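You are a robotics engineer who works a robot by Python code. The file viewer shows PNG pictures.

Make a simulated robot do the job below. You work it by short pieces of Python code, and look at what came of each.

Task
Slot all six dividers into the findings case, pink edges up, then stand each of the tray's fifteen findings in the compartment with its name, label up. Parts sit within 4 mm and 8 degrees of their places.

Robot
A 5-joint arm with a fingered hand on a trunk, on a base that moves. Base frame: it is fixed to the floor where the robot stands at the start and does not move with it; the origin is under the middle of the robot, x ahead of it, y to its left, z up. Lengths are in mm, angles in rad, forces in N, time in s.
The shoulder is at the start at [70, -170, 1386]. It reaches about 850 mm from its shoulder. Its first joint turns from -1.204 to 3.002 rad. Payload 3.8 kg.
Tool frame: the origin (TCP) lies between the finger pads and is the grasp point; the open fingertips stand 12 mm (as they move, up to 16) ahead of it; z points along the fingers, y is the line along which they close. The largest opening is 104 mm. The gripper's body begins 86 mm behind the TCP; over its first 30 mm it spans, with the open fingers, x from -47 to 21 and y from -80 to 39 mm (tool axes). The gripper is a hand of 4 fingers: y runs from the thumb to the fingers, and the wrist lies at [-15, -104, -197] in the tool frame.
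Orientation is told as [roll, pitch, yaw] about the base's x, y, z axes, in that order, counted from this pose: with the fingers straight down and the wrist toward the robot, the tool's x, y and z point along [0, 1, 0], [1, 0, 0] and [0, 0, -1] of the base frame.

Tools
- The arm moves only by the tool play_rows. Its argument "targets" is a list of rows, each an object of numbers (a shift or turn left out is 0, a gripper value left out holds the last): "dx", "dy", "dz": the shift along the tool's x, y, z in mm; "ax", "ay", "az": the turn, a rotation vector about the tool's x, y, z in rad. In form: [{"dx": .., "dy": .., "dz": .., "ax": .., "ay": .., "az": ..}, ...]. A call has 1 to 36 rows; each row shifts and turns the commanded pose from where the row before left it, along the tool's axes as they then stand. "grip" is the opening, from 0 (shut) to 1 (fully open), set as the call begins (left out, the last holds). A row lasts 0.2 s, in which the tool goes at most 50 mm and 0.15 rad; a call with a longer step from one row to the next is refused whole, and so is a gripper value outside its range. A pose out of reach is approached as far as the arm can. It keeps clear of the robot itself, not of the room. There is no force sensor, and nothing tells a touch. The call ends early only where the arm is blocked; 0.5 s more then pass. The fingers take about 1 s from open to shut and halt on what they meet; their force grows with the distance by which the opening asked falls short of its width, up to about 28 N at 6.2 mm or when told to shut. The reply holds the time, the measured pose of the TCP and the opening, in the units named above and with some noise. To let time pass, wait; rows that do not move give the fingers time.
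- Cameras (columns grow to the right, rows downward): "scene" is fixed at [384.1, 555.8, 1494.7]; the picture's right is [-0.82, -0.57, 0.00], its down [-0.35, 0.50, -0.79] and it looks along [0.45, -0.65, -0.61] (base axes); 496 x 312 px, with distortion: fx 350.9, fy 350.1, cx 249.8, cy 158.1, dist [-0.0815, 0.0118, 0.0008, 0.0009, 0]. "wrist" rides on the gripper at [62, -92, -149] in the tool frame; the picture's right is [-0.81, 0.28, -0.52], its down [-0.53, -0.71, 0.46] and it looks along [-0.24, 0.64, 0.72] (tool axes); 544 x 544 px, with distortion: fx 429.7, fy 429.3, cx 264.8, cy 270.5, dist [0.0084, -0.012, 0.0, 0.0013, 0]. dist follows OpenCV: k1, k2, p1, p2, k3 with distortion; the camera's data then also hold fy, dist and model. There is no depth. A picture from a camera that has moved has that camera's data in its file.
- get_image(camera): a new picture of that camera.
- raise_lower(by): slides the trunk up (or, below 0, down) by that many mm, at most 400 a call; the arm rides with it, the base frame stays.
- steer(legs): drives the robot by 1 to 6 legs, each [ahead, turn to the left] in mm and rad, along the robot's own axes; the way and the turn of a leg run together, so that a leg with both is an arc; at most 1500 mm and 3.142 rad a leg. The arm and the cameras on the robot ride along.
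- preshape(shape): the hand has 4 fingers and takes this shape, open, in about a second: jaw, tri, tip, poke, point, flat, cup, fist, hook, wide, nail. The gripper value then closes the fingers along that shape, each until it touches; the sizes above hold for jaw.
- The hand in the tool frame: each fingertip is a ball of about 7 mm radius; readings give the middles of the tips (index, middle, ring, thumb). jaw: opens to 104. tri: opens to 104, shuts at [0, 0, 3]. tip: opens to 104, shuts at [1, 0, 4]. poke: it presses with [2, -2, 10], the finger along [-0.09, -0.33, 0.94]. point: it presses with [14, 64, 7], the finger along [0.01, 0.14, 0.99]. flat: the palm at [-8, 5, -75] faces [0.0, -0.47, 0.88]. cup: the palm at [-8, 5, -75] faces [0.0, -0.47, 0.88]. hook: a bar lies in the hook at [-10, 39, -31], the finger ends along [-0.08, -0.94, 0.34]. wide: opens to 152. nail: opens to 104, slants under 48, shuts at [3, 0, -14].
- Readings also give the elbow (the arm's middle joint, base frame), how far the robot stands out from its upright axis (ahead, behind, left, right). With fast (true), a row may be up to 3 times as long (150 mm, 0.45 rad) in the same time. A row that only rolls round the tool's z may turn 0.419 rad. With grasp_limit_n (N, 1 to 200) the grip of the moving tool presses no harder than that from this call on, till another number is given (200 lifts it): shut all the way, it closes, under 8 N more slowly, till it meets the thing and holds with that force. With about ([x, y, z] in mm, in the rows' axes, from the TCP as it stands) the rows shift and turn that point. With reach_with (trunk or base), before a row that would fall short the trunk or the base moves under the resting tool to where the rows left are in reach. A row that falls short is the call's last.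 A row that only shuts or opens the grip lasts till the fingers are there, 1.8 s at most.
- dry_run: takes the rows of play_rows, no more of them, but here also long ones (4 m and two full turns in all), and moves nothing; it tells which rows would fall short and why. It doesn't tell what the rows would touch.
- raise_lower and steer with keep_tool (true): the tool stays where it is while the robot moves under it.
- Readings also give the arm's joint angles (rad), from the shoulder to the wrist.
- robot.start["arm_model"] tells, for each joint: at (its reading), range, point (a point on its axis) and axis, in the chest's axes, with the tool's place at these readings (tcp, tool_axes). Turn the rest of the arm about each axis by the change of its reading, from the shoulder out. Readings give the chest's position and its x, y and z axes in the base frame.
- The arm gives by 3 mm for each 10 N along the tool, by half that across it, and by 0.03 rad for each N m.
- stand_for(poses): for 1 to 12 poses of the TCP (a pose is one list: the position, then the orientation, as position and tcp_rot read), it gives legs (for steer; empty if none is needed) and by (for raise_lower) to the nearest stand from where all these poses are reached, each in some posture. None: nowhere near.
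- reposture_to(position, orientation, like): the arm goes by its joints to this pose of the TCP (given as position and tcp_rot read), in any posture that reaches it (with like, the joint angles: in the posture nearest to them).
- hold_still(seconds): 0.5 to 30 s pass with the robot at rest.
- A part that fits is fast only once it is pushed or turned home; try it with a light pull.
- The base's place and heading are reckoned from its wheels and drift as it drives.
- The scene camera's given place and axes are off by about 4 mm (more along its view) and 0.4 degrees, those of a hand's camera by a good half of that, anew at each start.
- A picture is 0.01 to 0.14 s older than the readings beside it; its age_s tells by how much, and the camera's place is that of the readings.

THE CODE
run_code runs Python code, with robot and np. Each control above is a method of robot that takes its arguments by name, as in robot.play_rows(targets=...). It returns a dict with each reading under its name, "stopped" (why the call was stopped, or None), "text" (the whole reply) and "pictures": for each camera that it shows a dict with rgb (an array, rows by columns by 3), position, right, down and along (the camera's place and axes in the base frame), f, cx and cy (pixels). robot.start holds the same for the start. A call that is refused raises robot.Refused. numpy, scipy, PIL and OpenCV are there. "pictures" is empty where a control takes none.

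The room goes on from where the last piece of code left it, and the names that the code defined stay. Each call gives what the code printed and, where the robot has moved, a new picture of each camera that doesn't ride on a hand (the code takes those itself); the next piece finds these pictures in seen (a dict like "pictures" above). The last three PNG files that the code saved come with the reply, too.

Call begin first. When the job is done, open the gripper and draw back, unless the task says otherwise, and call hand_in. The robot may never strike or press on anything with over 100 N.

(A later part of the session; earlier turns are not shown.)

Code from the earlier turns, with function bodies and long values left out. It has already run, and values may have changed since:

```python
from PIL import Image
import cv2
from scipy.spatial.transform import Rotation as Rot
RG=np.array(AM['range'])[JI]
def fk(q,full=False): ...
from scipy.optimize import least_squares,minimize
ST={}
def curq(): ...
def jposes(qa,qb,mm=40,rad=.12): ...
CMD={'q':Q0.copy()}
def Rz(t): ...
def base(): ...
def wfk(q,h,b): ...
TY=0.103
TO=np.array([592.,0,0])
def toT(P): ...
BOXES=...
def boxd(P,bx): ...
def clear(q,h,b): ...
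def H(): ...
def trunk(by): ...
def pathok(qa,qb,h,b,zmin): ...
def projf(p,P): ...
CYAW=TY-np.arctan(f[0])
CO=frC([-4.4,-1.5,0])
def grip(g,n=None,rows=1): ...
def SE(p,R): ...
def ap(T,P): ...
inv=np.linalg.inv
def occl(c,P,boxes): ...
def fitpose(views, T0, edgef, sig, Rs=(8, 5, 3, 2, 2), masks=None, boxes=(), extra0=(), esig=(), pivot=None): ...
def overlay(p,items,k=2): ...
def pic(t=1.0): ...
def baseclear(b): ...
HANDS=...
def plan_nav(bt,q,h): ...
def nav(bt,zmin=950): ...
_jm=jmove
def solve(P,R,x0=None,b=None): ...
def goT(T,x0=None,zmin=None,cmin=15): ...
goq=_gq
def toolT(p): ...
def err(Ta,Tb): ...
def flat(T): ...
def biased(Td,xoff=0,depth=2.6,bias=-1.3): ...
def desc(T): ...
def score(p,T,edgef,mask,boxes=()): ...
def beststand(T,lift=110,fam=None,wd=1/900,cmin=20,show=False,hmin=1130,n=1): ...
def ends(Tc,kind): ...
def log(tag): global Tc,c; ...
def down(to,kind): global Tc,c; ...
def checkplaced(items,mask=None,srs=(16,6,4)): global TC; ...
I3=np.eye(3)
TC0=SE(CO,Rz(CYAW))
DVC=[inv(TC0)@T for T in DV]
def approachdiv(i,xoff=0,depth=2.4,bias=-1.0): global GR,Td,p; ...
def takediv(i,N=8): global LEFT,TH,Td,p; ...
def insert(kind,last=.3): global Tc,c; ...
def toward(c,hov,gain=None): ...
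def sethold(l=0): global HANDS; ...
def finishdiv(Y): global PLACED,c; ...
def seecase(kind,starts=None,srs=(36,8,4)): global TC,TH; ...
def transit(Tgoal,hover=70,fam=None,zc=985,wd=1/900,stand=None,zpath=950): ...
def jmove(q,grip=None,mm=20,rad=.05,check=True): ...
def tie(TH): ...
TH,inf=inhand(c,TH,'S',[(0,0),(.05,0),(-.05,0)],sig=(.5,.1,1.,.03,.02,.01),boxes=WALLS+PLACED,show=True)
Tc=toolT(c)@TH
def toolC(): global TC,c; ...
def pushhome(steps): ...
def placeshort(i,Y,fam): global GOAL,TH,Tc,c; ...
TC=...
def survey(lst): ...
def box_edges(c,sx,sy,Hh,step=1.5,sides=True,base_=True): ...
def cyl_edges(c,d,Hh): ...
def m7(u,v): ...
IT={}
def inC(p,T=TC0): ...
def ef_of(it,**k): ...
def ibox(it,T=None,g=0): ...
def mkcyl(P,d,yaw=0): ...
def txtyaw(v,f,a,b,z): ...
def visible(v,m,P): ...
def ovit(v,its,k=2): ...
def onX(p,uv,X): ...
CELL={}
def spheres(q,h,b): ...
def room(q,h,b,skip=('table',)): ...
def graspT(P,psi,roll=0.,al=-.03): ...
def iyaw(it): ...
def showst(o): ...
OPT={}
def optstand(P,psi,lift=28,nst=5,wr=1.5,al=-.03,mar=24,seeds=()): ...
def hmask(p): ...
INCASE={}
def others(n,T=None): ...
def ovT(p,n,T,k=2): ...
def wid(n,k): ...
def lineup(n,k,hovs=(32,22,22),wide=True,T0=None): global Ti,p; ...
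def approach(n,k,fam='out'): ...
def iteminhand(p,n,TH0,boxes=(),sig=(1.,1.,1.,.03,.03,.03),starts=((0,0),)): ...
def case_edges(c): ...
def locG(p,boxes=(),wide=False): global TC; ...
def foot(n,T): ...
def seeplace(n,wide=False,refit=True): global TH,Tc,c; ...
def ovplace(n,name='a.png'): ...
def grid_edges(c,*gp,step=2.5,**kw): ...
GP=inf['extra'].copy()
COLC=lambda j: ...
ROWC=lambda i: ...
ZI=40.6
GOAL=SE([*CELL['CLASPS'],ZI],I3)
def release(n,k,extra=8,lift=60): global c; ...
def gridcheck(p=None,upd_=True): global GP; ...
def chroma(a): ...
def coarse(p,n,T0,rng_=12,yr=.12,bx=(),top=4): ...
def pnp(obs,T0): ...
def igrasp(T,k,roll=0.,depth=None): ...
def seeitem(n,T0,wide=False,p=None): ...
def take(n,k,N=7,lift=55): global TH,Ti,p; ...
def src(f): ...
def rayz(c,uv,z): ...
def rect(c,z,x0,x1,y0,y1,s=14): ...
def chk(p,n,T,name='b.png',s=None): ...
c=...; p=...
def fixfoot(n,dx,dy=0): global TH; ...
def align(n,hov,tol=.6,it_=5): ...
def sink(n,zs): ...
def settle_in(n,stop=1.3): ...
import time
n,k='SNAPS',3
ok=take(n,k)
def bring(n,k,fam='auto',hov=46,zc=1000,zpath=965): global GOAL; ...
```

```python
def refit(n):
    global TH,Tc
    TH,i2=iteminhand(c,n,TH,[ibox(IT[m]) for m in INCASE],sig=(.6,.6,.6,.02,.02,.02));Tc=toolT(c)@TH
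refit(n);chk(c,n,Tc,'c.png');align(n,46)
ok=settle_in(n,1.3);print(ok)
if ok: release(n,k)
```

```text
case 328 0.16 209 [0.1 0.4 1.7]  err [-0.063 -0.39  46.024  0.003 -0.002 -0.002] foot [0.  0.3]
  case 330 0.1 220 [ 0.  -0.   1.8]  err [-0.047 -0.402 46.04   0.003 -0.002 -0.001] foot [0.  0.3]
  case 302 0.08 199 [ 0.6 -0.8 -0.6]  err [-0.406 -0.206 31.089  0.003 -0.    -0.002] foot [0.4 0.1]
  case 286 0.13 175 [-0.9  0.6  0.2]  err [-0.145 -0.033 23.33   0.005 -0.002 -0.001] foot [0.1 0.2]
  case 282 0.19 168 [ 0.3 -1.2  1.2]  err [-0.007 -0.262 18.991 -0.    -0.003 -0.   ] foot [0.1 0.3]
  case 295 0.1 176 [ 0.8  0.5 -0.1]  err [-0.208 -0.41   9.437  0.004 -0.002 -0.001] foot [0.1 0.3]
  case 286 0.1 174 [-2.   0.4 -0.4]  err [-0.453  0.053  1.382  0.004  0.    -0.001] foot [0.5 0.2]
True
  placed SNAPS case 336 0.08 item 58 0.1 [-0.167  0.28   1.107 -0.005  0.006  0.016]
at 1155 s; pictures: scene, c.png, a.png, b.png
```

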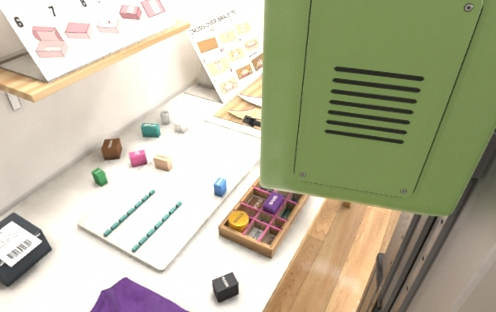

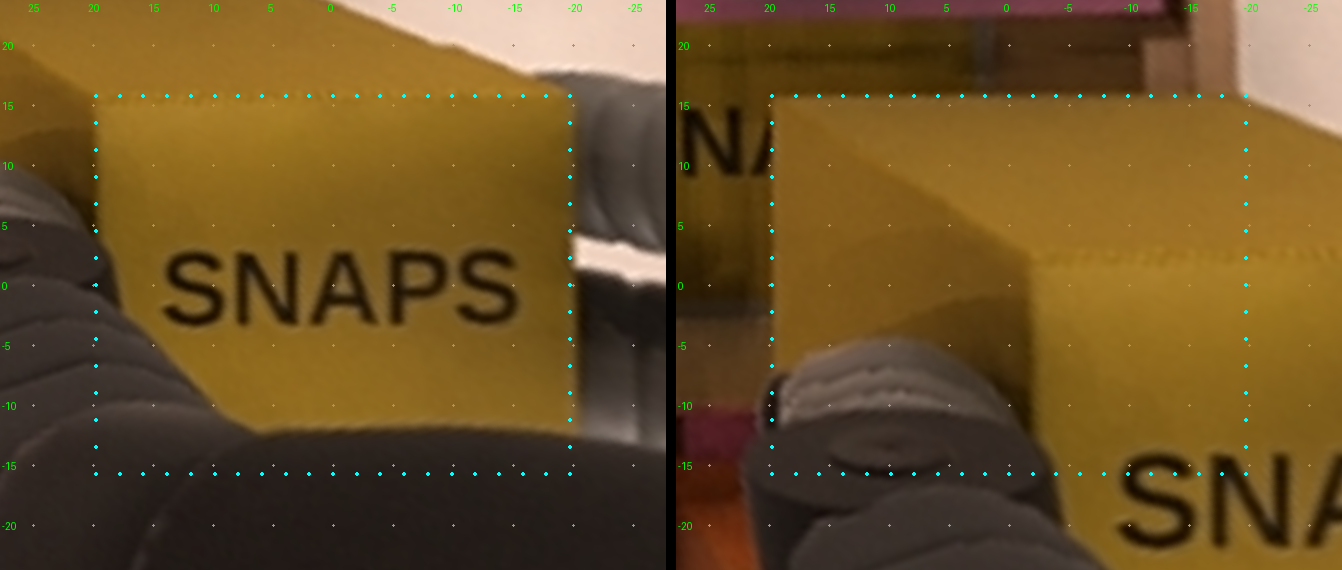

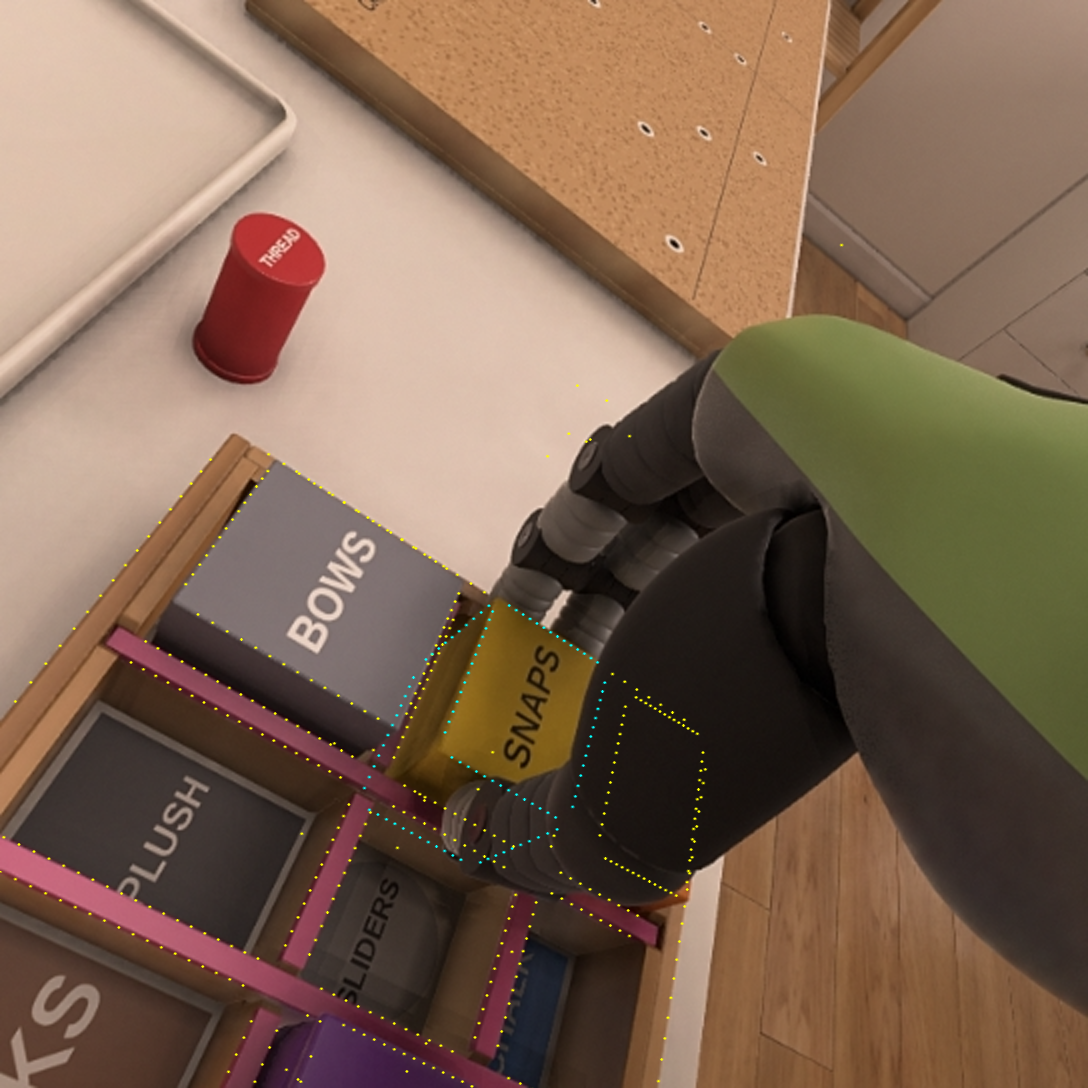

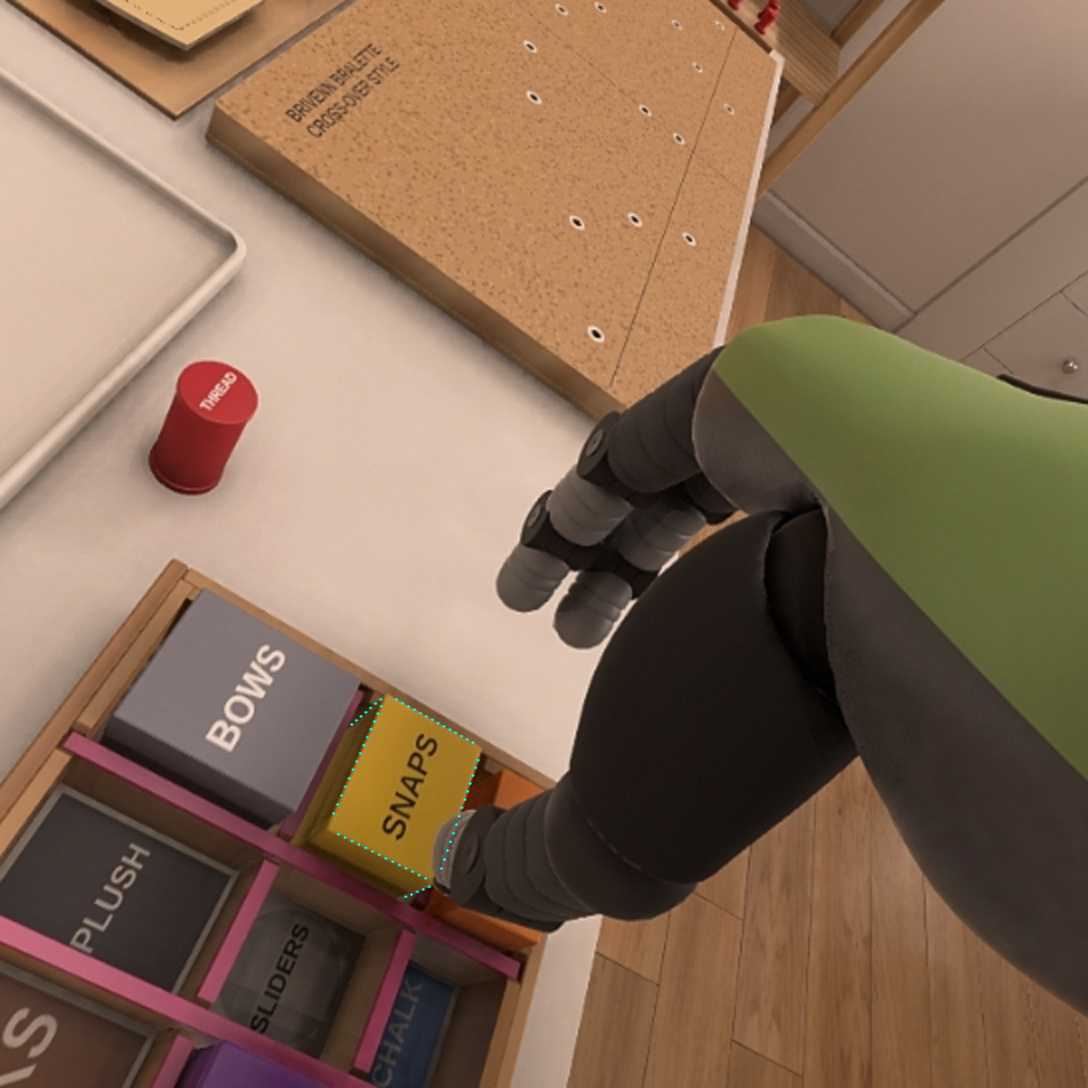

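```python
n,k='LABELS',0
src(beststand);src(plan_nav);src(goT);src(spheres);print(BOXES)
bs,xg=beststand(igrasp(TC@IT[n]['T'],k),fam='out',show=True,lift=105)
print([(dz,round(room(xg[:5],xg[5]+dz,bs))) for dz in(0,30,60,90,120)], (TC@IT[n]['T'])[:3,3])
print({m:(IT[m]['sx'],IT[m]['sy'],IT[m]['cyl']) for m in IT})
```

```text
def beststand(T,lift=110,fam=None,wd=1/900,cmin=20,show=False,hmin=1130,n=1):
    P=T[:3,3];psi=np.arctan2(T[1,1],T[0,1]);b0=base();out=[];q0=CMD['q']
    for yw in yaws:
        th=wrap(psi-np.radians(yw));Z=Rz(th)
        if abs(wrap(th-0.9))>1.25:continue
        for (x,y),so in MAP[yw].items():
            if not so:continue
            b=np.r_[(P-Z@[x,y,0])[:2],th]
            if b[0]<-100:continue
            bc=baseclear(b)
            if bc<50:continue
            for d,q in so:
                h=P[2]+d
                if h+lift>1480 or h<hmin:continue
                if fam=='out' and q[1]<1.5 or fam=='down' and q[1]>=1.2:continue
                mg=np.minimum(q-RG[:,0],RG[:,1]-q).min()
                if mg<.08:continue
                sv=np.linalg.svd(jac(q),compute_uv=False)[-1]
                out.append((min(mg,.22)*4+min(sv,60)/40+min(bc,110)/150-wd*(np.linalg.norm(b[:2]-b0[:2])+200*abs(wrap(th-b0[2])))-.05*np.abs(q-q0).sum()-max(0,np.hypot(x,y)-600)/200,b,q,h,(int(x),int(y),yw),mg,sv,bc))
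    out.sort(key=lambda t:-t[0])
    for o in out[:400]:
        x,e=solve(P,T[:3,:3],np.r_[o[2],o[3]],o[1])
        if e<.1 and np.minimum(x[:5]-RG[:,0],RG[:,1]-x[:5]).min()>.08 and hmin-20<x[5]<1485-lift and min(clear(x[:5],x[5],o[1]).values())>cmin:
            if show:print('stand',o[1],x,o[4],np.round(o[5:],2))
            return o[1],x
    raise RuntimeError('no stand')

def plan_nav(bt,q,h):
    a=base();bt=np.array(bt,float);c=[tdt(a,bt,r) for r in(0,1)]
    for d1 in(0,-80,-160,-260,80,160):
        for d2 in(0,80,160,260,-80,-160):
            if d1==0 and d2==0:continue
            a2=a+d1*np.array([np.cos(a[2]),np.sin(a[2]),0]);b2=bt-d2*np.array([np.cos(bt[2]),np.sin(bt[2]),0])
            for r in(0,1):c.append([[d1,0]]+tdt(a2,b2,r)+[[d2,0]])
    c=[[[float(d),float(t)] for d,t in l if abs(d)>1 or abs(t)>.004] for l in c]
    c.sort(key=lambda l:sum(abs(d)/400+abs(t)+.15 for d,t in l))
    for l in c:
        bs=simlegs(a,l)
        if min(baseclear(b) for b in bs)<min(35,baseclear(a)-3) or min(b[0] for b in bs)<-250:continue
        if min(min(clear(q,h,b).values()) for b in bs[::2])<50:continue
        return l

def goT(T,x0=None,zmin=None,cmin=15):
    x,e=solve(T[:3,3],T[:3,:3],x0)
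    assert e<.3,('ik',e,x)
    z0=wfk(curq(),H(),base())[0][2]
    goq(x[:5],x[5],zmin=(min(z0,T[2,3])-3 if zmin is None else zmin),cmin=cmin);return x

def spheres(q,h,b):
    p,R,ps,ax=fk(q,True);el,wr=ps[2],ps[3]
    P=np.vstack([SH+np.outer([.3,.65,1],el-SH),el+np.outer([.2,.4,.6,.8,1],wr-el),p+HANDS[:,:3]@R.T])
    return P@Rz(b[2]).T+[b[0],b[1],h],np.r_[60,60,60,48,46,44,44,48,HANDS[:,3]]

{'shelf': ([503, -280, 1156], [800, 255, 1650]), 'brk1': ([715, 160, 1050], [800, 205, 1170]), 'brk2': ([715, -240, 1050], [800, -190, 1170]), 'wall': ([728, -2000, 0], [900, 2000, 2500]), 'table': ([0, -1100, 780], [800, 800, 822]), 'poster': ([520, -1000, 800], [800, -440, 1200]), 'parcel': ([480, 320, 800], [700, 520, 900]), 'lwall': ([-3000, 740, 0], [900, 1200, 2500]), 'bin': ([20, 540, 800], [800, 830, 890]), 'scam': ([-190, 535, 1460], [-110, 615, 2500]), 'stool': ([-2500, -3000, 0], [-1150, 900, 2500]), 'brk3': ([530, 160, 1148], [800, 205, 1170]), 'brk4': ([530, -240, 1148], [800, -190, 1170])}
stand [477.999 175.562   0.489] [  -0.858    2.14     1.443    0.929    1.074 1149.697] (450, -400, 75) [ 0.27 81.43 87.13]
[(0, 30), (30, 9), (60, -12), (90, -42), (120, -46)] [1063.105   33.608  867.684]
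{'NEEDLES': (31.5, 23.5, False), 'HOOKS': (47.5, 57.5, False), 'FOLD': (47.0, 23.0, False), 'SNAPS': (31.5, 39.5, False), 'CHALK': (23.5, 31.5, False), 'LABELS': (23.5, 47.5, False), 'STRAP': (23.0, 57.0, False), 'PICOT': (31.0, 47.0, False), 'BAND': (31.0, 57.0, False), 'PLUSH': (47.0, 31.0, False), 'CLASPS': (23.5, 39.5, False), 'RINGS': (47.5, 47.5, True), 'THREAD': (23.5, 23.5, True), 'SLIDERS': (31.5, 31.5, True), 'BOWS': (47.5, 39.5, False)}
at 1155 s; pictures: none, as the robot has not moved
```

```python
print(HANDS.round());print(desc(TC),desc(TC0),CO,CYAW,TY,TO)
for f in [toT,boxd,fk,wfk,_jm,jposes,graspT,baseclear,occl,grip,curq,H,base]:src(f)
print(RG)
for nm in('TT','TB','TK','MT','ZT','ZF'):
    v=globals()[nm];print(nm,type(v),(np.round(v,1).tolist() if isinstance(v,(np.ndarray,float)) and np.size(v)<20 else ''))
print({k_:desc(v['T']).round(1) if isinstance(v,dict) and 'T' in v else None for k_,v in DVC.items()} if isinstance(DVC,dict) else type(DVC))
```

```text
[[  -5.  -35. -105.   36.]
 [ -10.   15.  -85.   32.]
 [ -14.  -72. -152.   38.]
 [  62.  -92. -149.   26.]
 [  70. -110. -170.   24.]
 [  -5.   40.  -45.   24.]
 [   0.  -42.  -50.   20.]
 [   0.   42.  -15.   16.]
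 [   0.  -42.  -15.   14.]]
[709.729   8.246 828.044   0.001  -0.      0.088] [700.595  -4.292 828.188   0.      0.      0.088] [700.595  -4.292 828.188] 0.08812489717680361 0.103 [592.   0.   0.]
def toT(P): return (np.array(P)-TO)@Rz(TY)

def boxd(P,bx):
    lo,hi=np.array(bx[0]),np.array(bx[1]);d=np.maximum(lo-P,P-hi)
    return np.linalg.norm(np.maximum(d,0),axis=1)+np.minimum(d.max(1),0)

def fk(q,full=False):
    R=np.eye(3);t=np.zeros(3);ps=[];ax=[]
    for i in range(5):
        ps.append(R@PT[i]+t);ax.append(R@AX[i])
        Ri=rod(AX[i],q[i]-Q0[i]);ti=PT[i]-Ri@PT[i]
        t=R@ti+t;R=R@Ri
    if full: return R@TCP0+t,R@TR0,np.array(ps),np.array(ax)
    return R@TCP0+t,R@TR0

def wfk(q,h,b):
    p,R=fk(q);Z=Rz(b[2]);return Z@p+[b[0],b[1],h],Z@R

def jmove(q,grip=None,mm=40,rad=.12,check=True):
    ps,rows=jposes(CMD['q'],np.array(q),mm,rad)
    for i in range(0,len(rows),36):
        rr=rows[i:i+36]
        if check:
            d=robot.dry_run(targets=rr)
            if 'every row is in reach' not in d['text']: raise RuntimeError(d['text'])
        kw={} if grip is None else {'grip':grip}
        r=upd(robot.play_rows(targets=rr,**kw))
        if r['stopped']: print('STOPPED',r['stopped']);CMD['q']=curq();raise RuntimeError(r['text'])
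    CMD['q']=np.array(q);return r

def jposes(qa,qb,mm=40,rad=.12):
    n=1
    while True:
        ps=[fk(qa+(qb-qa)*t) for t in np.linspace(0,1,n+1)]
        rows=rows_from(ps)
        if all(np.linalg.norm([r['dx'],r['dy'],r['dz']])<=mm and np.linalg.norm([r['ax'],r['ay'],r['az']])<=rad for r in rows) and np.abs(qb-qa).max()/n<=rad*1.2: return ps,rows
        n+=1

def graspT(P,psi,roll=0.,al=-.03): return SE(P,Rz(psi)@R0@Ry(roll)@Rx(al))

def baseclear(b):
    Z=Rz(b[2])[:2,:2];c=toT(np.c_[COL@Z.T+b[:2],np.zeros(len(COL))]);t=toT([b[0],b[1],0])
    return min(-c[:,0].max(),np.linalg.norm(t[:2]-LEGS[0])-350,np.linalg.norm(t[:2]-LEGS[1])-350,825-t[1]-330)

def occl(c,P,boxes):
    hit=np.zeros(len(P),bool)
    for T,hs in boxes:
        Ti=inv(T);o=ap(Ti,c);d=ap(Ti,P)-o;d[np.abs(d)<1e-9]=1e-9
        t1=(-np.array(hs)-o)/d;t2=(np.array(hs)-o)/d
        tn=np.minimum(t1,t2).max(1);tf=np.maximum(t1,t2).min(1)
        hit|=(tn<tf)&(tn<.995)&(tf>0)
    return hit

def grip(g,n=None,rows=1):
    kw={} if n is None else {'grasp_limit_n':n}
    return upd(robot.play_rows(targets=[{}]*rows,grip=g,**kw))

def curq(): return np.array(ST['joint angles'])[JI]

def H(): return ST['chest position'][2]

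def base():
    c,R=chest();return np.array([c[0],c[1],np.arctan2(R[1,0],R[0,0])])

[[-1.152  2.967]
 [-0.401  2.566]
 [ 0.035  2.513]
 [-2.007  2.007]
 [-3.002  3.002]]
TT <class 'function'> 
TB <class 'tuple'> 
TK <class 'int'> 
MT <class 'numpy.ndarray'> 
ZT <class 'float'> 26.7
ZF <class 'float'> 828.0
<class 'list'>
at 1155 s; pictures: none, as the robot has not moved
```

```python
TO0=np.array([592.,0,0])
def sync():
    global TO
    TO=TO0+(TC[:3,3]-TC0[:3,3])*[1,1,0]
sync()
sc_=dict(seen['scene']);
if 'dist' not in sc_:sc_['dist']=[-0.0815,0.0118,0.0008,0.0009,0]
def scn(uv,z): return ap(inv(TC0),rayz(sc_,uv,z+CO[2]))
rk=[scn(u,5) for u in[(105,233),(154,192),(134,248),(181,203)]];tr=[scn(u,3) for u in[(80,223),(161,269),(273,143),(205,118)]]
print(np.round(rk),np.round(tr))
def segbox(a,b,w,z0,z1):
    d=b-a;return(SE([*(a+b)[:2]/2,(z0+z1)/2],Rz(np.arctan2(d[1],d[0]))),[np.linalg.norm(d[:2])/2+8,w/2,(z1-z0)/2])
FIX=[segbox(rk[0],rk[1],24,-7,16),segbox(rk[2],rk[3],24,-7,16)]+[segbox(tr[i],tr[(i+1)%4],16,-7,5) for i in range(4)]
FIX.append((SE([0,0,17],I3),[71,128,24]))
def sdf(P,boxes):
    out=np.full(len(P),1e3)
    for T,hs in boxes:
        d=np.abs((P-T[:3,3])@T[:3,:3])-hs;out=np.minimum(out,np.linalg.norm(np.maximum(d,0),axis=1)+np.minimum(d.max(1),0))
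    return out
def lowpts(n,k,held):
    w=wid(n,k)/2+(7 if held else 14)
    S=[[8,w,4,8],[-9,w,4,8],[0,-w,3,9],[0,w+6,-18,16],[0,-w-8,-20,14]]+HANDS[:5].tolist()
    if held:
        it=IT[n];Ti_=inv(igrasp(np.eye(4),k));a,b=it['sx']/2,it['sy']/2
        P=[[x*a,y*b,-it['H']] for x in(-1,-.33,.33,1) for y in(-1,-.33,.33,1) if max(abs(x),abs(y))==1]
        S+=np.c_[ap(Ti_,P),np.zeros(len(P))].tolist()
    return np.array(S,float)
def lowclear(q,h,b,S,boxes):
    p_,R=wfk(q,h,b);P=ap(inv(TC),p_+S[:,:3]@R.T)
    return np.minimum(sdf(P,boxes),P[:,2]+7)-S[:,3],R
def others(n): return [ibox(o) for m,o in IT.items() if m!=n and m not in INCASE]+FIX
def outclear(q,h,b):
    P,r=spheres(q,h,b);Pt=toT(P);lo,hi=BOXES['shelf'];return boxd(Pt,([lo[0],lo[1],0],[hi[0],hi[1],3000]))-r
def farpath(n,k,q0,h,b,M=3,mar=20,low=12,tilt=.25):
    S=np.vstack([lowpts(n,k,True),lowpts(n,k,False)[:5]]);bx=others(n);BX=[v for k_,v in BOXES.items() if k_ in('shelf','brk1','brk2','brk3','brk4','wall','poster','parcel','lwall')]
    def ev(q):
        P,r=spheres(q,h,b);Pt=toT(P);cl=np.min([boxd(Pt,v) for v in BX],0)-r
        lc,R=lowclear(q,h,b,S,bx);return cl,lc,np.arccos(np.clip(-R[2,2],-1,1))
    def samples(Q,m): return [Q[i]+(Q[i+1]-Q[i])*t for i in range(len(Q)-1) for t in np.arange(1,m+1)/m]
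    def res(x):
        Q=np.vstack([q0,x.reshape(M,5)]);r=[]
        for q in samples(Q,4):
            cl,lc,tl=ev(q);r+=[np.maximum(0,mar-cl)/4,np.maximum(0,low-lc)/4,[max(0,tl-tilt)*12+tl*.5],np.maximum(0,.12-np.minimum(q-RG[:,0],RG[:,1]-q))*25]
        r+=[np.maximum(0,55-outclear(Q[-1],h,b))/5,np.diff(Q,axis=0).ravel()*1.2]
        return np.concatenate(r)
    best=None
    for ang in(np.pi,np.pi-.7,np.pi+.7):
        p0,R0_=wfk(q0,h,b);Q=[];q=q0
        for i in range(1,M+1):
            pt=p0+Rz(ang+TY)@[170*i/M,0,15*i/M]
            q=least_squares(lambda x:np.r_[wfk(x,h,b)[0]-pt,100*(wfk(x,h,b)[1][:,2]-R0_[:,2]),10*(x-q)],np.clip(q,RG[:,0]+.101,RG[:,1]-.101),bounds=(RG[:,0]+.1,RG[:,1]-.1)).x;Q.append(q)
        o=least_squares(res,np.ravel(Q),max_nfev=25)
        if best is None or o.cost<best.cost:best=o
    Q=np.vstack([q0,best.x.reshape(M,5)]);E_=[ev(q) for q in samples(Q,12)]
    print('path cost %.1f shelf %.0f low %.0f tilt %.2f out %.0f'%(best.cost,min(e[0].min() for e in E_),min(e[1].min() for e in E_),max(e[2] for e in E_),outclear(Q[-1],h,b).min()),'tcp',[ap(inv(TC),wfk(q,h,b)[0]).round().tolist() for q in Q]);print(Q.round(2))
    return Q
def farplan(n,k,lift=28,**kw):
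    sync();T=igrasp(TC@IT[n]['T'],k);sd=[]
    if (n,k) in OPT:
        o=dict(OPT[n,k]);o['b']=o['b']+np.r_[(TC-TC0)[:2,3],0];sd=[o]
    o=optstand(T[:3,3],np.arctan2(T[1,1],T[0,1]),lift=lift,seeds=sd,wr=30,**kw);print(showst(o))
    x,e=solve(T[:3,3],T[:3,:3],np.r_[o['q'],o['h']],o['b']);assert e<.1
    o['q'],o['h'],o['lift']=x[:5],x[5],lift
    o['Q']=farpath(n,k,o['q'],o['h']+lift,o['b']);return o
t0=time.time();FO=farplan(n,k);print(time.time()-t0)
```

```text
[[315. 279.   5.]
 [309. 107.   5.]
 [221. 276.   5.]
 [217. 103.   5.]] [[ 398.  288.    3.]
 [ 129.  287.    3.]
 [ 129. -266.    3.]
 [ 414. -285.    3.]]
cost 1.0 roll -0.00 bc 65 cl 21 mg 0.26 sv 65 h 1241 b [ 399.99 -363.15    1.81] q [-0.89  1.44  0.61  0.95  1.45]
path cost 0.1 shelf 20 low 25 tilt 0.14 out 55 tcp [[354.0, -6.0, 66.0], [313.0, 38.0, 72.0], [263.0, 78.0, 80.0], [198.0, 107.0, 88.0]]
[[-0.89  1.44  0.61  0.95  1.45]
 [-0.91  1.52  0.73  0.93  1.44]
 [-0.9   1.59  0.86  0.92  1.43]
 [-0.89  1.67  1.01  0.91  1.43]]
29.68114399909973
at 1155 s; pictures: none, as the robot has not moved
```

```python
def smove(q):
    # strict joint move: checked against the room and by dry run, no fallback
    cl=min(room(CMD['q']+(q-CMD['q'])*t,H(),base()) for t in np.linspace(0,1,9));assert cl>9,cl
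    return _jm(np.array(q),mm=12,rad=.035,check=True)
def servo(e,mm=10,rad=.03):
    b=base();h=H();P,R=wfk(CMD['q'],h,b)
    x,r=solve(P+e[:3],Rot.from_rotvec(e[3:]).as_matrix()@R,np.r_[CMD['q'],h],b);assert r<.1,(r,x)
    dh=x[5]-h;q0=CMD['q'].copy();dq=x[:5]-q0;mv=np.abs(dq).max()>2e-4
    for m in(1,2,3,5,8):
        cl=min(room(q0+dq*(i+j)/m,h+max(dh*i/m,dh*(i+1)/m),b) for i in range(m) for j in(0,1))
        if cl>13:break
    assert cl>8,('room',cl)
    for i in range(1,m+1):
        if dh>.05:trunk(dh/m)
        if mv:(jmove(q0+dq*i/m,mm=mm,rad=rad) if cl>60 else smove(q0+dq*i/m))
        if dh<-.05:trunk(dh/m)
    return dh
def tostand(o):
    hq=o['h']+o['lift'];T=SE(*wfk(o['Q'][-1],hq,o['b']))
    transit(T,hover=0,stand=(o['b'],np.r_[o['Q'][-1],hq]))
    print('base err',base()-o['b'],'q',CMD['q']-o['Q'][-1],'h',H()-hq)
tostand(FO);grip((wid(n,k)+13)/102,rows=2)
p=pic()
Image.fromarray(overlay(p,[(ap(TC@o['T'],ef_of(o)(ap(inv(TC@o['T']),p['position']))[0]),(0,255,255)) for m,o in IT.items() if m not in INCASE and (ap(TC,o['T'][:3,3])-p['position'])@p['along']>100])).save('a.png')
```

```text
Traceback (most recent call last):
  File "code133", line 22, in <module>
    tostand(FO);grip((wid(n,k)+13)/102,rows=2)
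    ~~~~~~~^^^^
  File "code133", line 20, in tostand
    transit(T,hover=0,stand=(o['b'],np.r_[o['Q'][-1],hq]))
    ~~~~~~~^^^^^^^^^^^^^^^^^^^^^^^^^^^^^^^^^^^^^^^^^^^^^^^
  File "code71", line 18, in transit
    goq(xg[:5],hq,zmin=zpath,cmin=35);nav(bs)
                                      ~~~^^^^
  File "code33", line 33, in nav
    if l is None: raise RuntimeError('no way')
                  ^^^^^^^^^^^^^^^^^^^^^^^^^^^^
RuntimeError: no way
at 1165 s; pictures: scene
```

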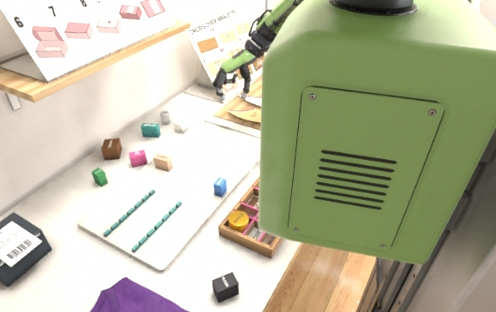

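```python
print(base(),CMD['q'],H(),clear(CMD['q'],H(),base()))
QN=np.array([-0.92,2.1,2.0,-0.1,1.6])
def hfor(q,z): return z-fk(q)[0][2]
def tostand(o,z=990):
    hq=o['h']+o['lift'];qe=o['Q'][-1]
    z0=wfk(CMD['q'],H(),base())[0][2]
    if z0<z-3:
        dz=min(z-z0,1484-H());assert room(CMD['q'],H()+dz,base())>15;trunk(dz)
    for qt in [CMD['q'],(qe+QN)/2,QN,np.array([-.9,1.9,2.2,-.5,1.6])]:
        ht=min(1484,hfor(qt,z));hm=max(ht,H());h2=min(1484,max(ht,hfor(qe,z-20)))
        if pathok(CMD['q'],qt,hm,base(),0)[0]>35 and pathok(qt,qe,h2,o['b'],0)[0]>40 and plan_nav(o['b'],qt,ht) is not None:break
    else:raise RuntimeError('no travel pose')
    if np.abs(qt-CMD['q']).max()>1e-3:goq(qt,ht,zmin=950,cmin=35)
    nav(o['b']);goq(qe,hq,zmin=940,cmin=35)
    print('base err',base()-o['b'],'q',curq()-qe,'h',H()-hq)
def ovall(p,name='a.png'):
    Image.fromarray(overlay(p,[(ap(TC@o['T'],ef_of(o)(ap(inv(TC@o['T']),p['position']))[0]),(0,255,255)) for m,o in IT.items() if (ap(TC,o['T'][:3,3])-p['position'])@p['along']>.6*np.linalg.norm(ap(TC,o['T'][:3,3])-p['position'])])).save(name)
tostand(FO);grip((wid(n,k)+13)/102,rows=2)
p=pic();ovall(p)
```

```text
[436.8   239.7     0.343] [-0.89   1.665  1.008  0.913  1.433] 1340.4 {'shelf': 122.96626903544382, 'brk1': 493.9740513186423, 'brk2': 302.07330142017383, 'wall': 314.69158778945723, 'table': 163.82855771712866, 'poster': 195.25113050262826, 'parcel': 554.6916909335887, 'lwall': 680.232023413982, 'bin': 643.0338100300402, 'scam': 500.5002400674372, 'stool': 1094.8960830135186, 'brk3': 417.21842821321934, 'brk4': 144.6289113310888}
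nav [[-260.0, 0.0], [0.0, -1.53], [556.14, 0.0], [0.0, 3.0]] err [ 1.51  -5.947 -0.021]
base err [-0.19  -6.347 -0.022] q [-0.004 -0.003 -0.004  0.003 -0.007] h 0.6548625902355525
at 1189 s; pictures: scene, a.png
```

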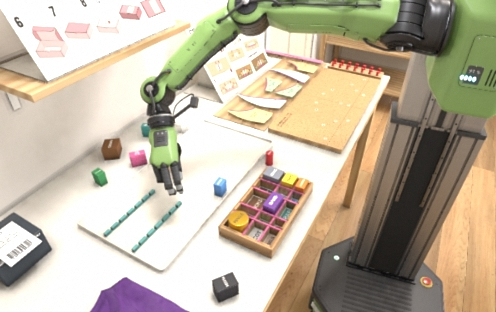

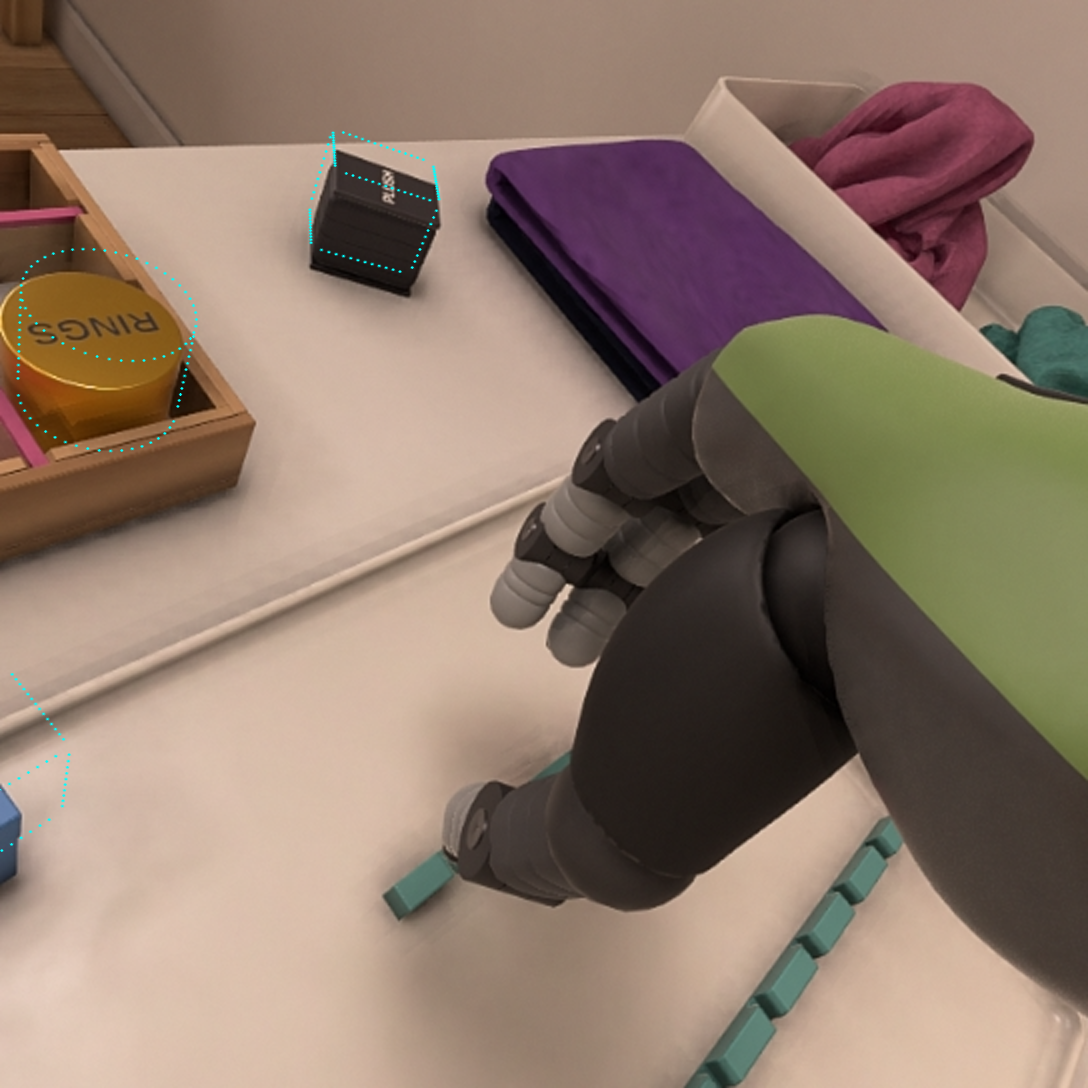

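```python
def all_edges(cp,skip=()):
    E=[case_edges(cp)]
    for m,it in IT.items():
        if m in INCASE or m in skip:continue
        T=it['T'];P,Tn,N,ty=ef_of(it)(ap(inv(T),cp));E.append([ap(T,P),Tn@T[:3,:3].T,N@T[:3,:3].T,ty])
    return [np.concatenate([e[i] for e in E]) for i in range(4)]
def locAll(p,rng_=21,skip=()):
    global TC
    m=hmask(p);T0=SE([TC[0,3],TC[1,3],CO[2]],Rz(np.arctan2(TC[1,0],TC[0,0])))
    P,Tn,N,ty=all_edges(ap(inv(T0),p['position']),skip);bxC=[ibox(o,g=-.8) for k_,o in IT.items() if k_ not in skip]
    Pw=ap(T0,P);d=Pw-p['position'];k_=(d@p['along']>.62*np.linalg.norm(d,axis=1))&~occl(ap(inv(T0),p['position']),P,bxC)
    P,Tn,N,ty=P[k_],Tn[k_],N[k_],ty[k_];Pw=Pw[k_];E=[P,Tn,N,ty];ef_=lambda c_:E
    im=cv2.GaussianBlur(p['rgb'].astype(np.float32),(0,0),1.)
    u0=projf(p,Pw);t=projf(p,Pw+Tn@T0[:3,:3].T*.5)-u0;t/=np.linalg.norm(t,axis=1)[:,None];nn=np.c_[-t[:,1],t[:,0]]
    smp=lambda I,Q:cv2.remap(I,Q[...,0].astype(np.float32),Q[...,1].astype(np.float32),cv2.INTER_LINEAR,borderMode=cv2.BORDER_REPLICATE)
    D=np.array([[a,b,0] for a in np.arange(-rng_,rng_+.1,1.) for b in np.arange(-rng_,rng_+.1,1.)])
    U=projf(p,(Pw[None]+D[:,None]).reshape(-1,3)).reshape(len(D),-1,2)
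    ok=(smp(m.astype(np.float32),U)<.01)&(U>3).all(-1)&(U<540).all(-1)
    g=np.minimum(np.linalg.norm(smp(im,U+1.5*nn)-smp(im,U-1.5*nn),axis=-1)/35,1);sc=(ok*g).sum(1)/(ok.sum(1)+25)
    st=[]
    for i in np.argsort(-sc):
        if all(np.abs(D[i]-s_).max()>3 for s_ in st):st.append(D[i])
        if len(st)>=5:break
    res=[]
    for d in st:
        T,inf=fitpose([p],SE(d,I3)@T0,ef_,[4,4,.7,.001,.001,.008],masks=[m],Rs=(4,3,2,2));res.append((score(p,T,ef_,m),T,inf))
    res.sort(key=lambda t:-t[0]);s_,T,inf=res[0]
    print('  locAll',[round(r[0]) for r in res],inf['n'],round(inf['med'],2),'shift',(T[:3,3]-T0[:3,3]).round(1),'yaw',round(float(err(T,T0)[5]),4),'vs TC0',(T-TC0)[:2,3].round(1))
    TC=T;sync()
locAll(p);ovall(p)
```

```text
locAll [117, 113, 108, 81, 38] 209 0.25 shift [ 6.5 -8.5 -0.4] yaw -0.0281 vs TC0 [15.6  4.1]
at 1189 s; pictures: a.png
```

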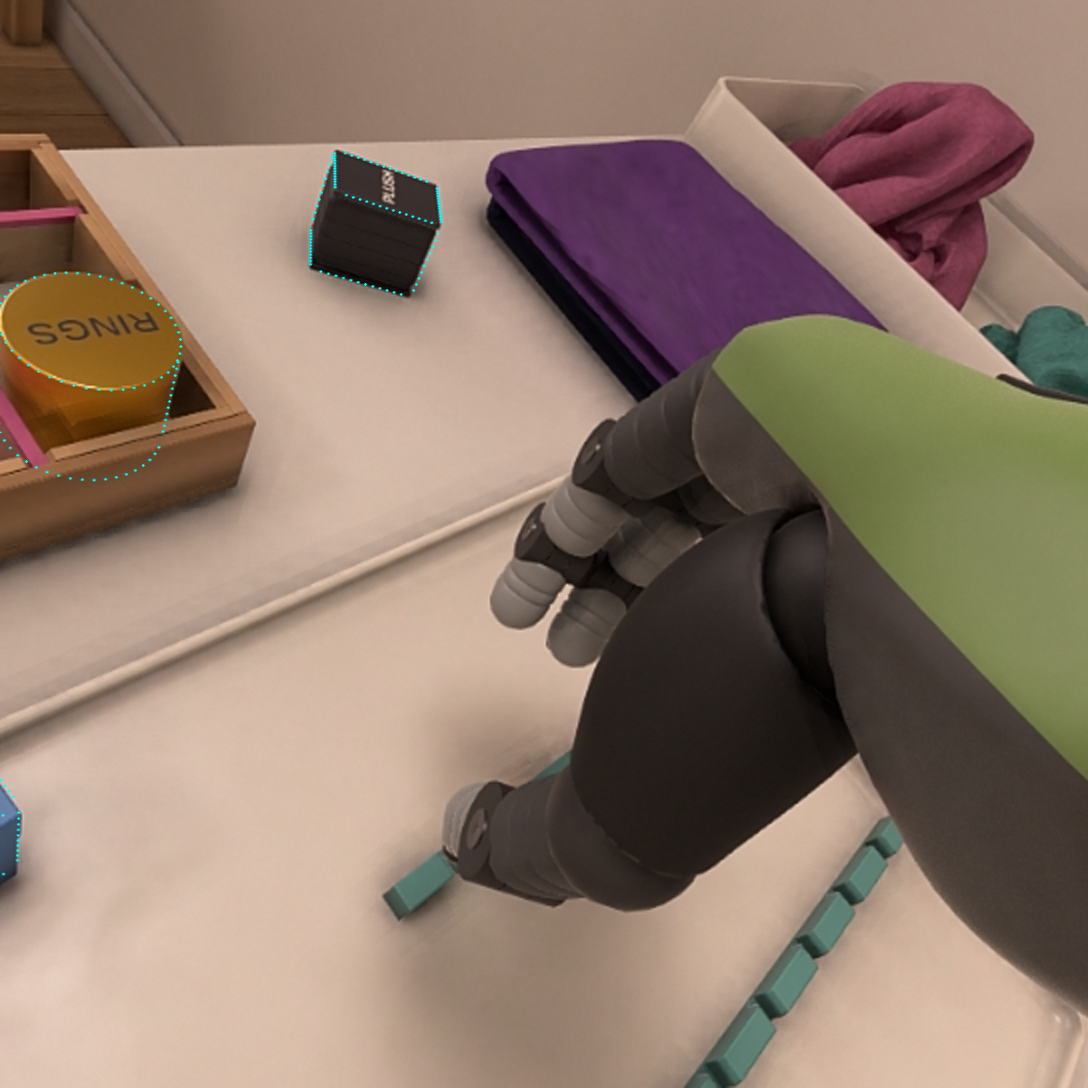

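```python
TY0=0.103
def sync():
    global TO,TY
    dy=np.arctan2(TC[1,0],TC[0,0])-np.arctan2(TC0[1,0],TC0[0,0])
    TO=Rz(dy)@(TO0-TC0[:3,3])+TC[:3,3];TO[2]=0;TY=TY0+dy
sync()
def pathq(n,k,Q,h,b,held=None):
    S=np.vstack([lowpts(n,k,True),lowpts(n,k,False)[:5]]) if held is None else lowpts(n,k,held);bx=others(n)
    qs=[Q[i]+(Q[i+1]-Q[i])*t for i in range(len(Q)-1) for t in np.linspace(0,1,10)]
    return min(room(q,h,b) for q in qs),min(lowclear(q,h,b,S,bx)[0].min() for q in qs)
def replan(n,k,o):
    T=igrasp(TC@IT[n]['T'],k);b=base();x,e=solve(T[:3,3],T[:3,:3],np.r_[o['q'],o['h']],b)
    mg=np.minimum(x[:5]-RG[:,0],RG[:,1]-x[:5]).min();cl=room(x[:5],x[5]+o['lift'],b)
    print('replan e %.2f'%e,x.round(2),'mg %.2f cl %.0f bc %.0f'%(mg,cl,baseclear(b)))
    return x,e<.1 and mg>.08 and cl>16
x,ok=replan(n,k,FO);print(ok, ap(inv(TC),wfk(FO['q'],FO['h'],base())[0]),IT[n]['T'][:3,3])
```

```text
replan e 0.00 [  -0.89    1.44    0.63    0.93    1.46 1243.01] mg 0.26 cl 21 bc 60
True [355.773  -8.185  38.274] [354.253  -5.805  39.5  ]
at 1189 s; pictures: none, as the robot has not moved
```

```python
def goin(n,k,o):
    x,ok=replan(n,k,o);assert ok
    Q=o['Q']+np.outer(np.linspace(1,0,len(o['Q'])),x[:5]-o['Q'][0]);h=x[5]+o['lift'];pq=pathq(n,k,Q,h,base());print('path',np.round(pq))
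    if pq[0]<15 or pq[1]<8:
        Q=farpath(n,k,x[:5],h,base());pq=pathq(n,k,Q,h,base());assert pq[0]>13 and pq[1]>6,pq
    o['Q'],o['q'],o['h']=Q,x[:5],x[5]
    goq(Q[-1],h,zmin=min(wfk(Q[-1],h,base())[0][2],wfk(CMD['q'],H(),base())[0][2])-10,cmin=15)
    for q in Q[-2::-1]:smove(q)
    lineup(n,k,hovs=(21,21,21))
goin(n,k,FO)
```

```text
replan e 0.00 [  -0.89    1.44    0.63    0.93    1.46 1243.01] mg 0.26 cl 21 bc 60
path [20. 28.]
  see LABELS 1.33 78 0.33 42 shift [-2.8  0.4  0.7] yaw 0.001
  see LABELS 1.32 68 0.26 41 shift [1.  0.7 0.3] yaw 0.004
  left [ -0.237   0.532 -22.172   0.004   0.004   0.006]
at 1199 s; pictures: scene, a.png
```

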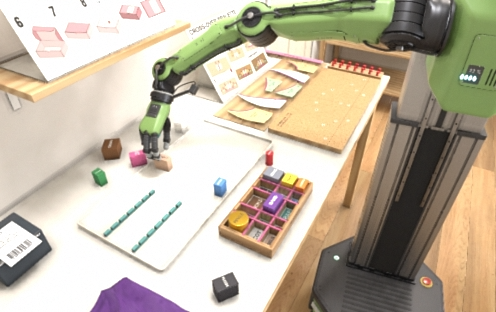

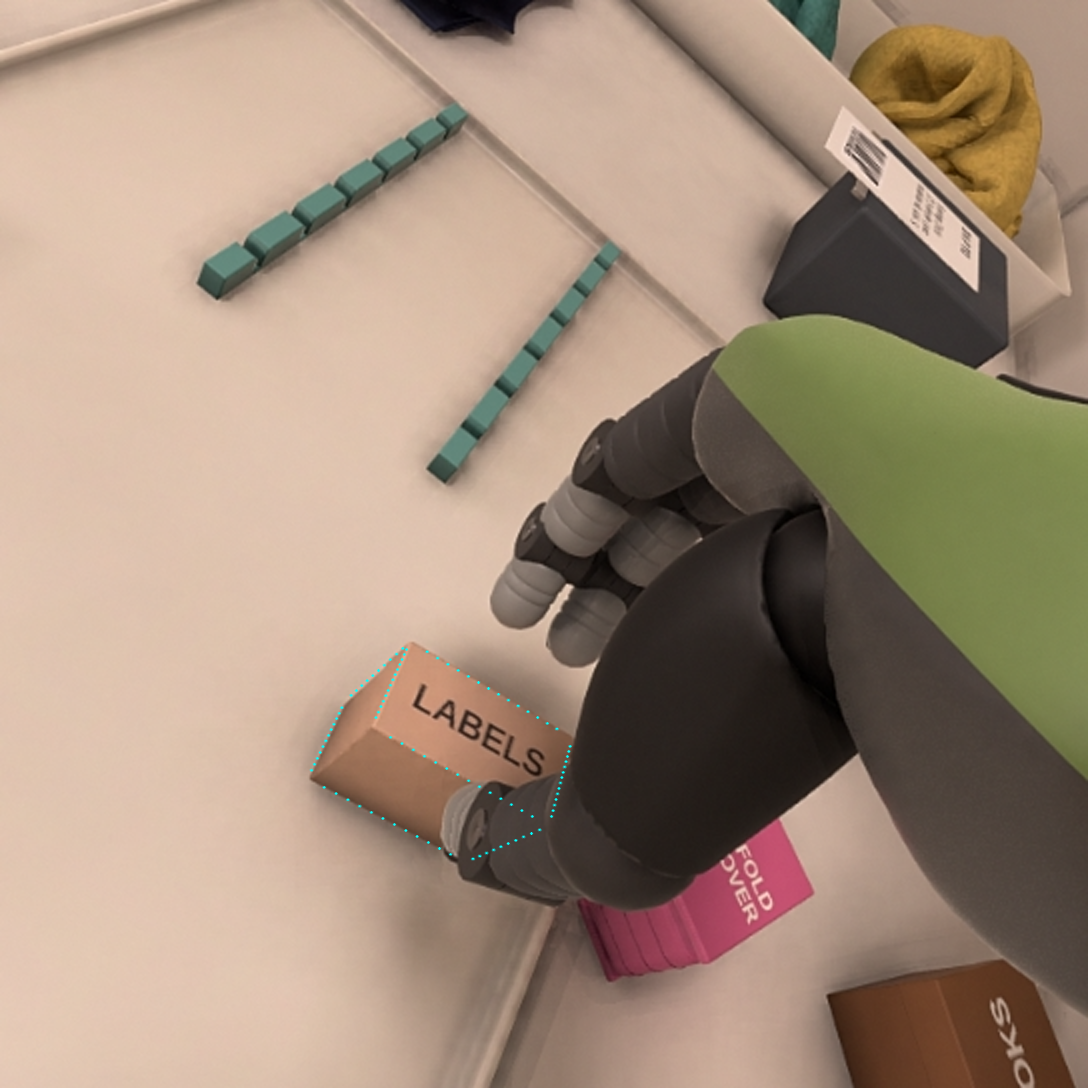

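```python
def goout(n,k,o):
    Q=o['Q'].copy();Q[0]=CMD['q'];pq=pathq(n,k,Q,H(),base(),True);print('out path',np.round(pq));assert pq[0]>11 and pq[1]>5
    for q in Q[1:]:smove(q)
ok=take(n,k,lift=27);print(ok)
chk(p,n,toolT(p)@TH,'a.png')
if ok: goout(n,k,FO)
```

```text
see LABELS 1.29 60 0.22 39 shift [-0.8  0.3  0.3] yaw 0.002
  tips [[26.4, 8.6, -5.1], [25.8, -9.9, -4.6], [-26.6, -0.1, -5.8]]
  held 20.2 51 0.08 38 tilt [ 0.001 -0.01 ] tips [[16.4, 8.7, -4.9], [16.4, -9.3, -5.5], [-18.2, -0.3, -5.4]]
True
out path [19. 30.]
at 1210 s; pictures: scene, b.png, a.png
```

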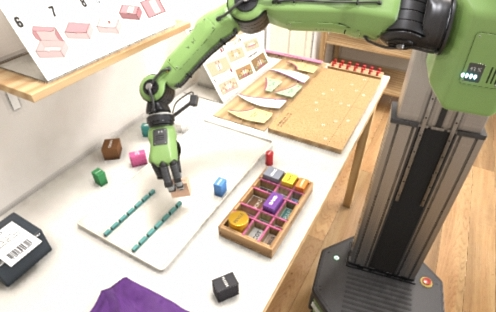

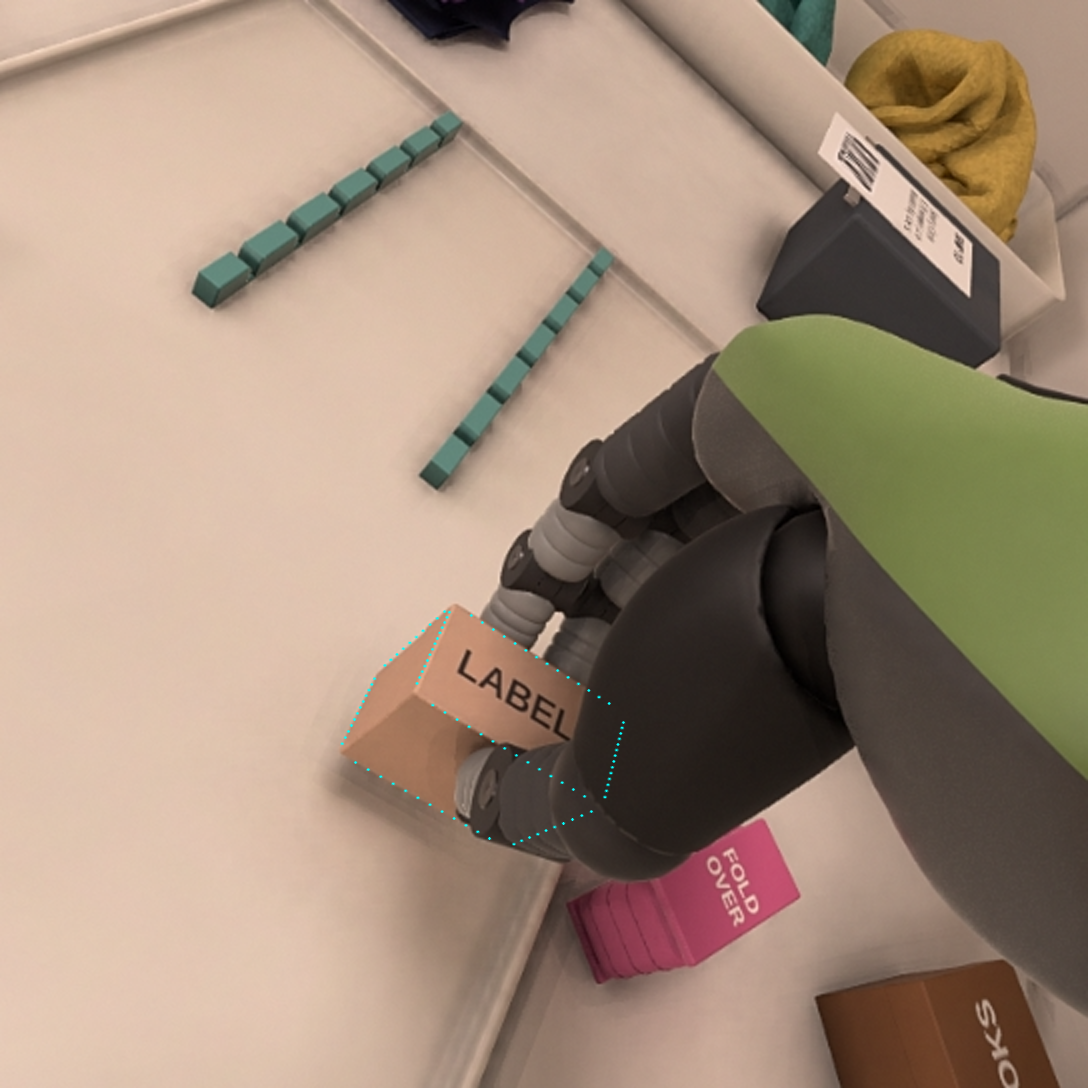

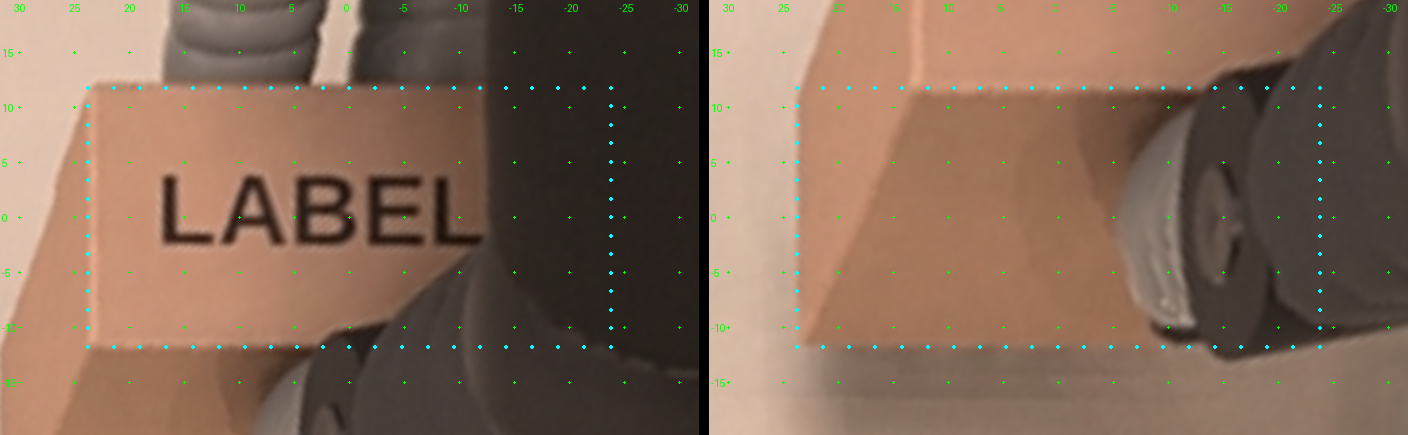

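```python
def bring(n,k,fam='auto',hov=46,zc=1000,zpath=965,stand=None):
    global GOAL
    GOAL=SE([*CELL[n],ZI],I3);sync()
    transit(TC@GOAL@inv(TH),hover=62,fam=(None if k==3 else 'out') if fam=='auto' else fam,zc=zc,zpath=zpath,stand=stand)
    arrive(n,hov)
def arrive(n,hov=46):
    locAll(pic(),skip=(n,))
    seeplace(n,wide=True,refit=False);sync();print('  aligned',align(n,hov),'opening',ST['opening'])
    T2,i2=iteminhand(c,n,TH,[ibox(IT[m]) for m in INCASE],sig=(.6,.6,.6,.02,.02,.02));print('  refit would give',err(toolT(c)@T2,Tc),round(i2['sc']))
    ovplace(n);chk(c,n,Tc,'b.png')
bring(n,k)
```

```text
stand [217.355 357.603   0.073] [  -0.909    2.203    2.269   -0.701    2.201 1206.464] (425, -300, 0) [  0.23  73.59 116.27]
nav [[0.0, -3.12], [-749.09, 0.0], [0.0, 1.4]] err [-20.755 -16.003   0.021]
  locAll [206, 190, 183, 181, 176] 607 0.57 shift [-12.5  13.9  -1.2] yaw 0.0059 vs TC0 [ 3.1 18. ]
  case 215 0.25 123 [-1.9 -8.9  0.3]  err [13.439 -4.464 58.84  -0.001  0.003 -0.028] foot [14.   4.9]
  case 269 0.35 133 [ 3.5 -3.4  0.5]  err [-0.558  4.034 45.248  0.001 -0.003 -0.   ] foot [0.4 4.1]
  case 287 0.29 152 [-1.8 -1.4  0.6]  err [-0.575 -0.134 46.227  0.001 -0.004 -0.   ] foot [0.4 0.1]
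  aligned True opening 19.1
  refit would give [-0.061 -0.665  0.08  -0.007  0.001  0.004] 24
at 1241 s; pictures: scene, a.png, b.png
```

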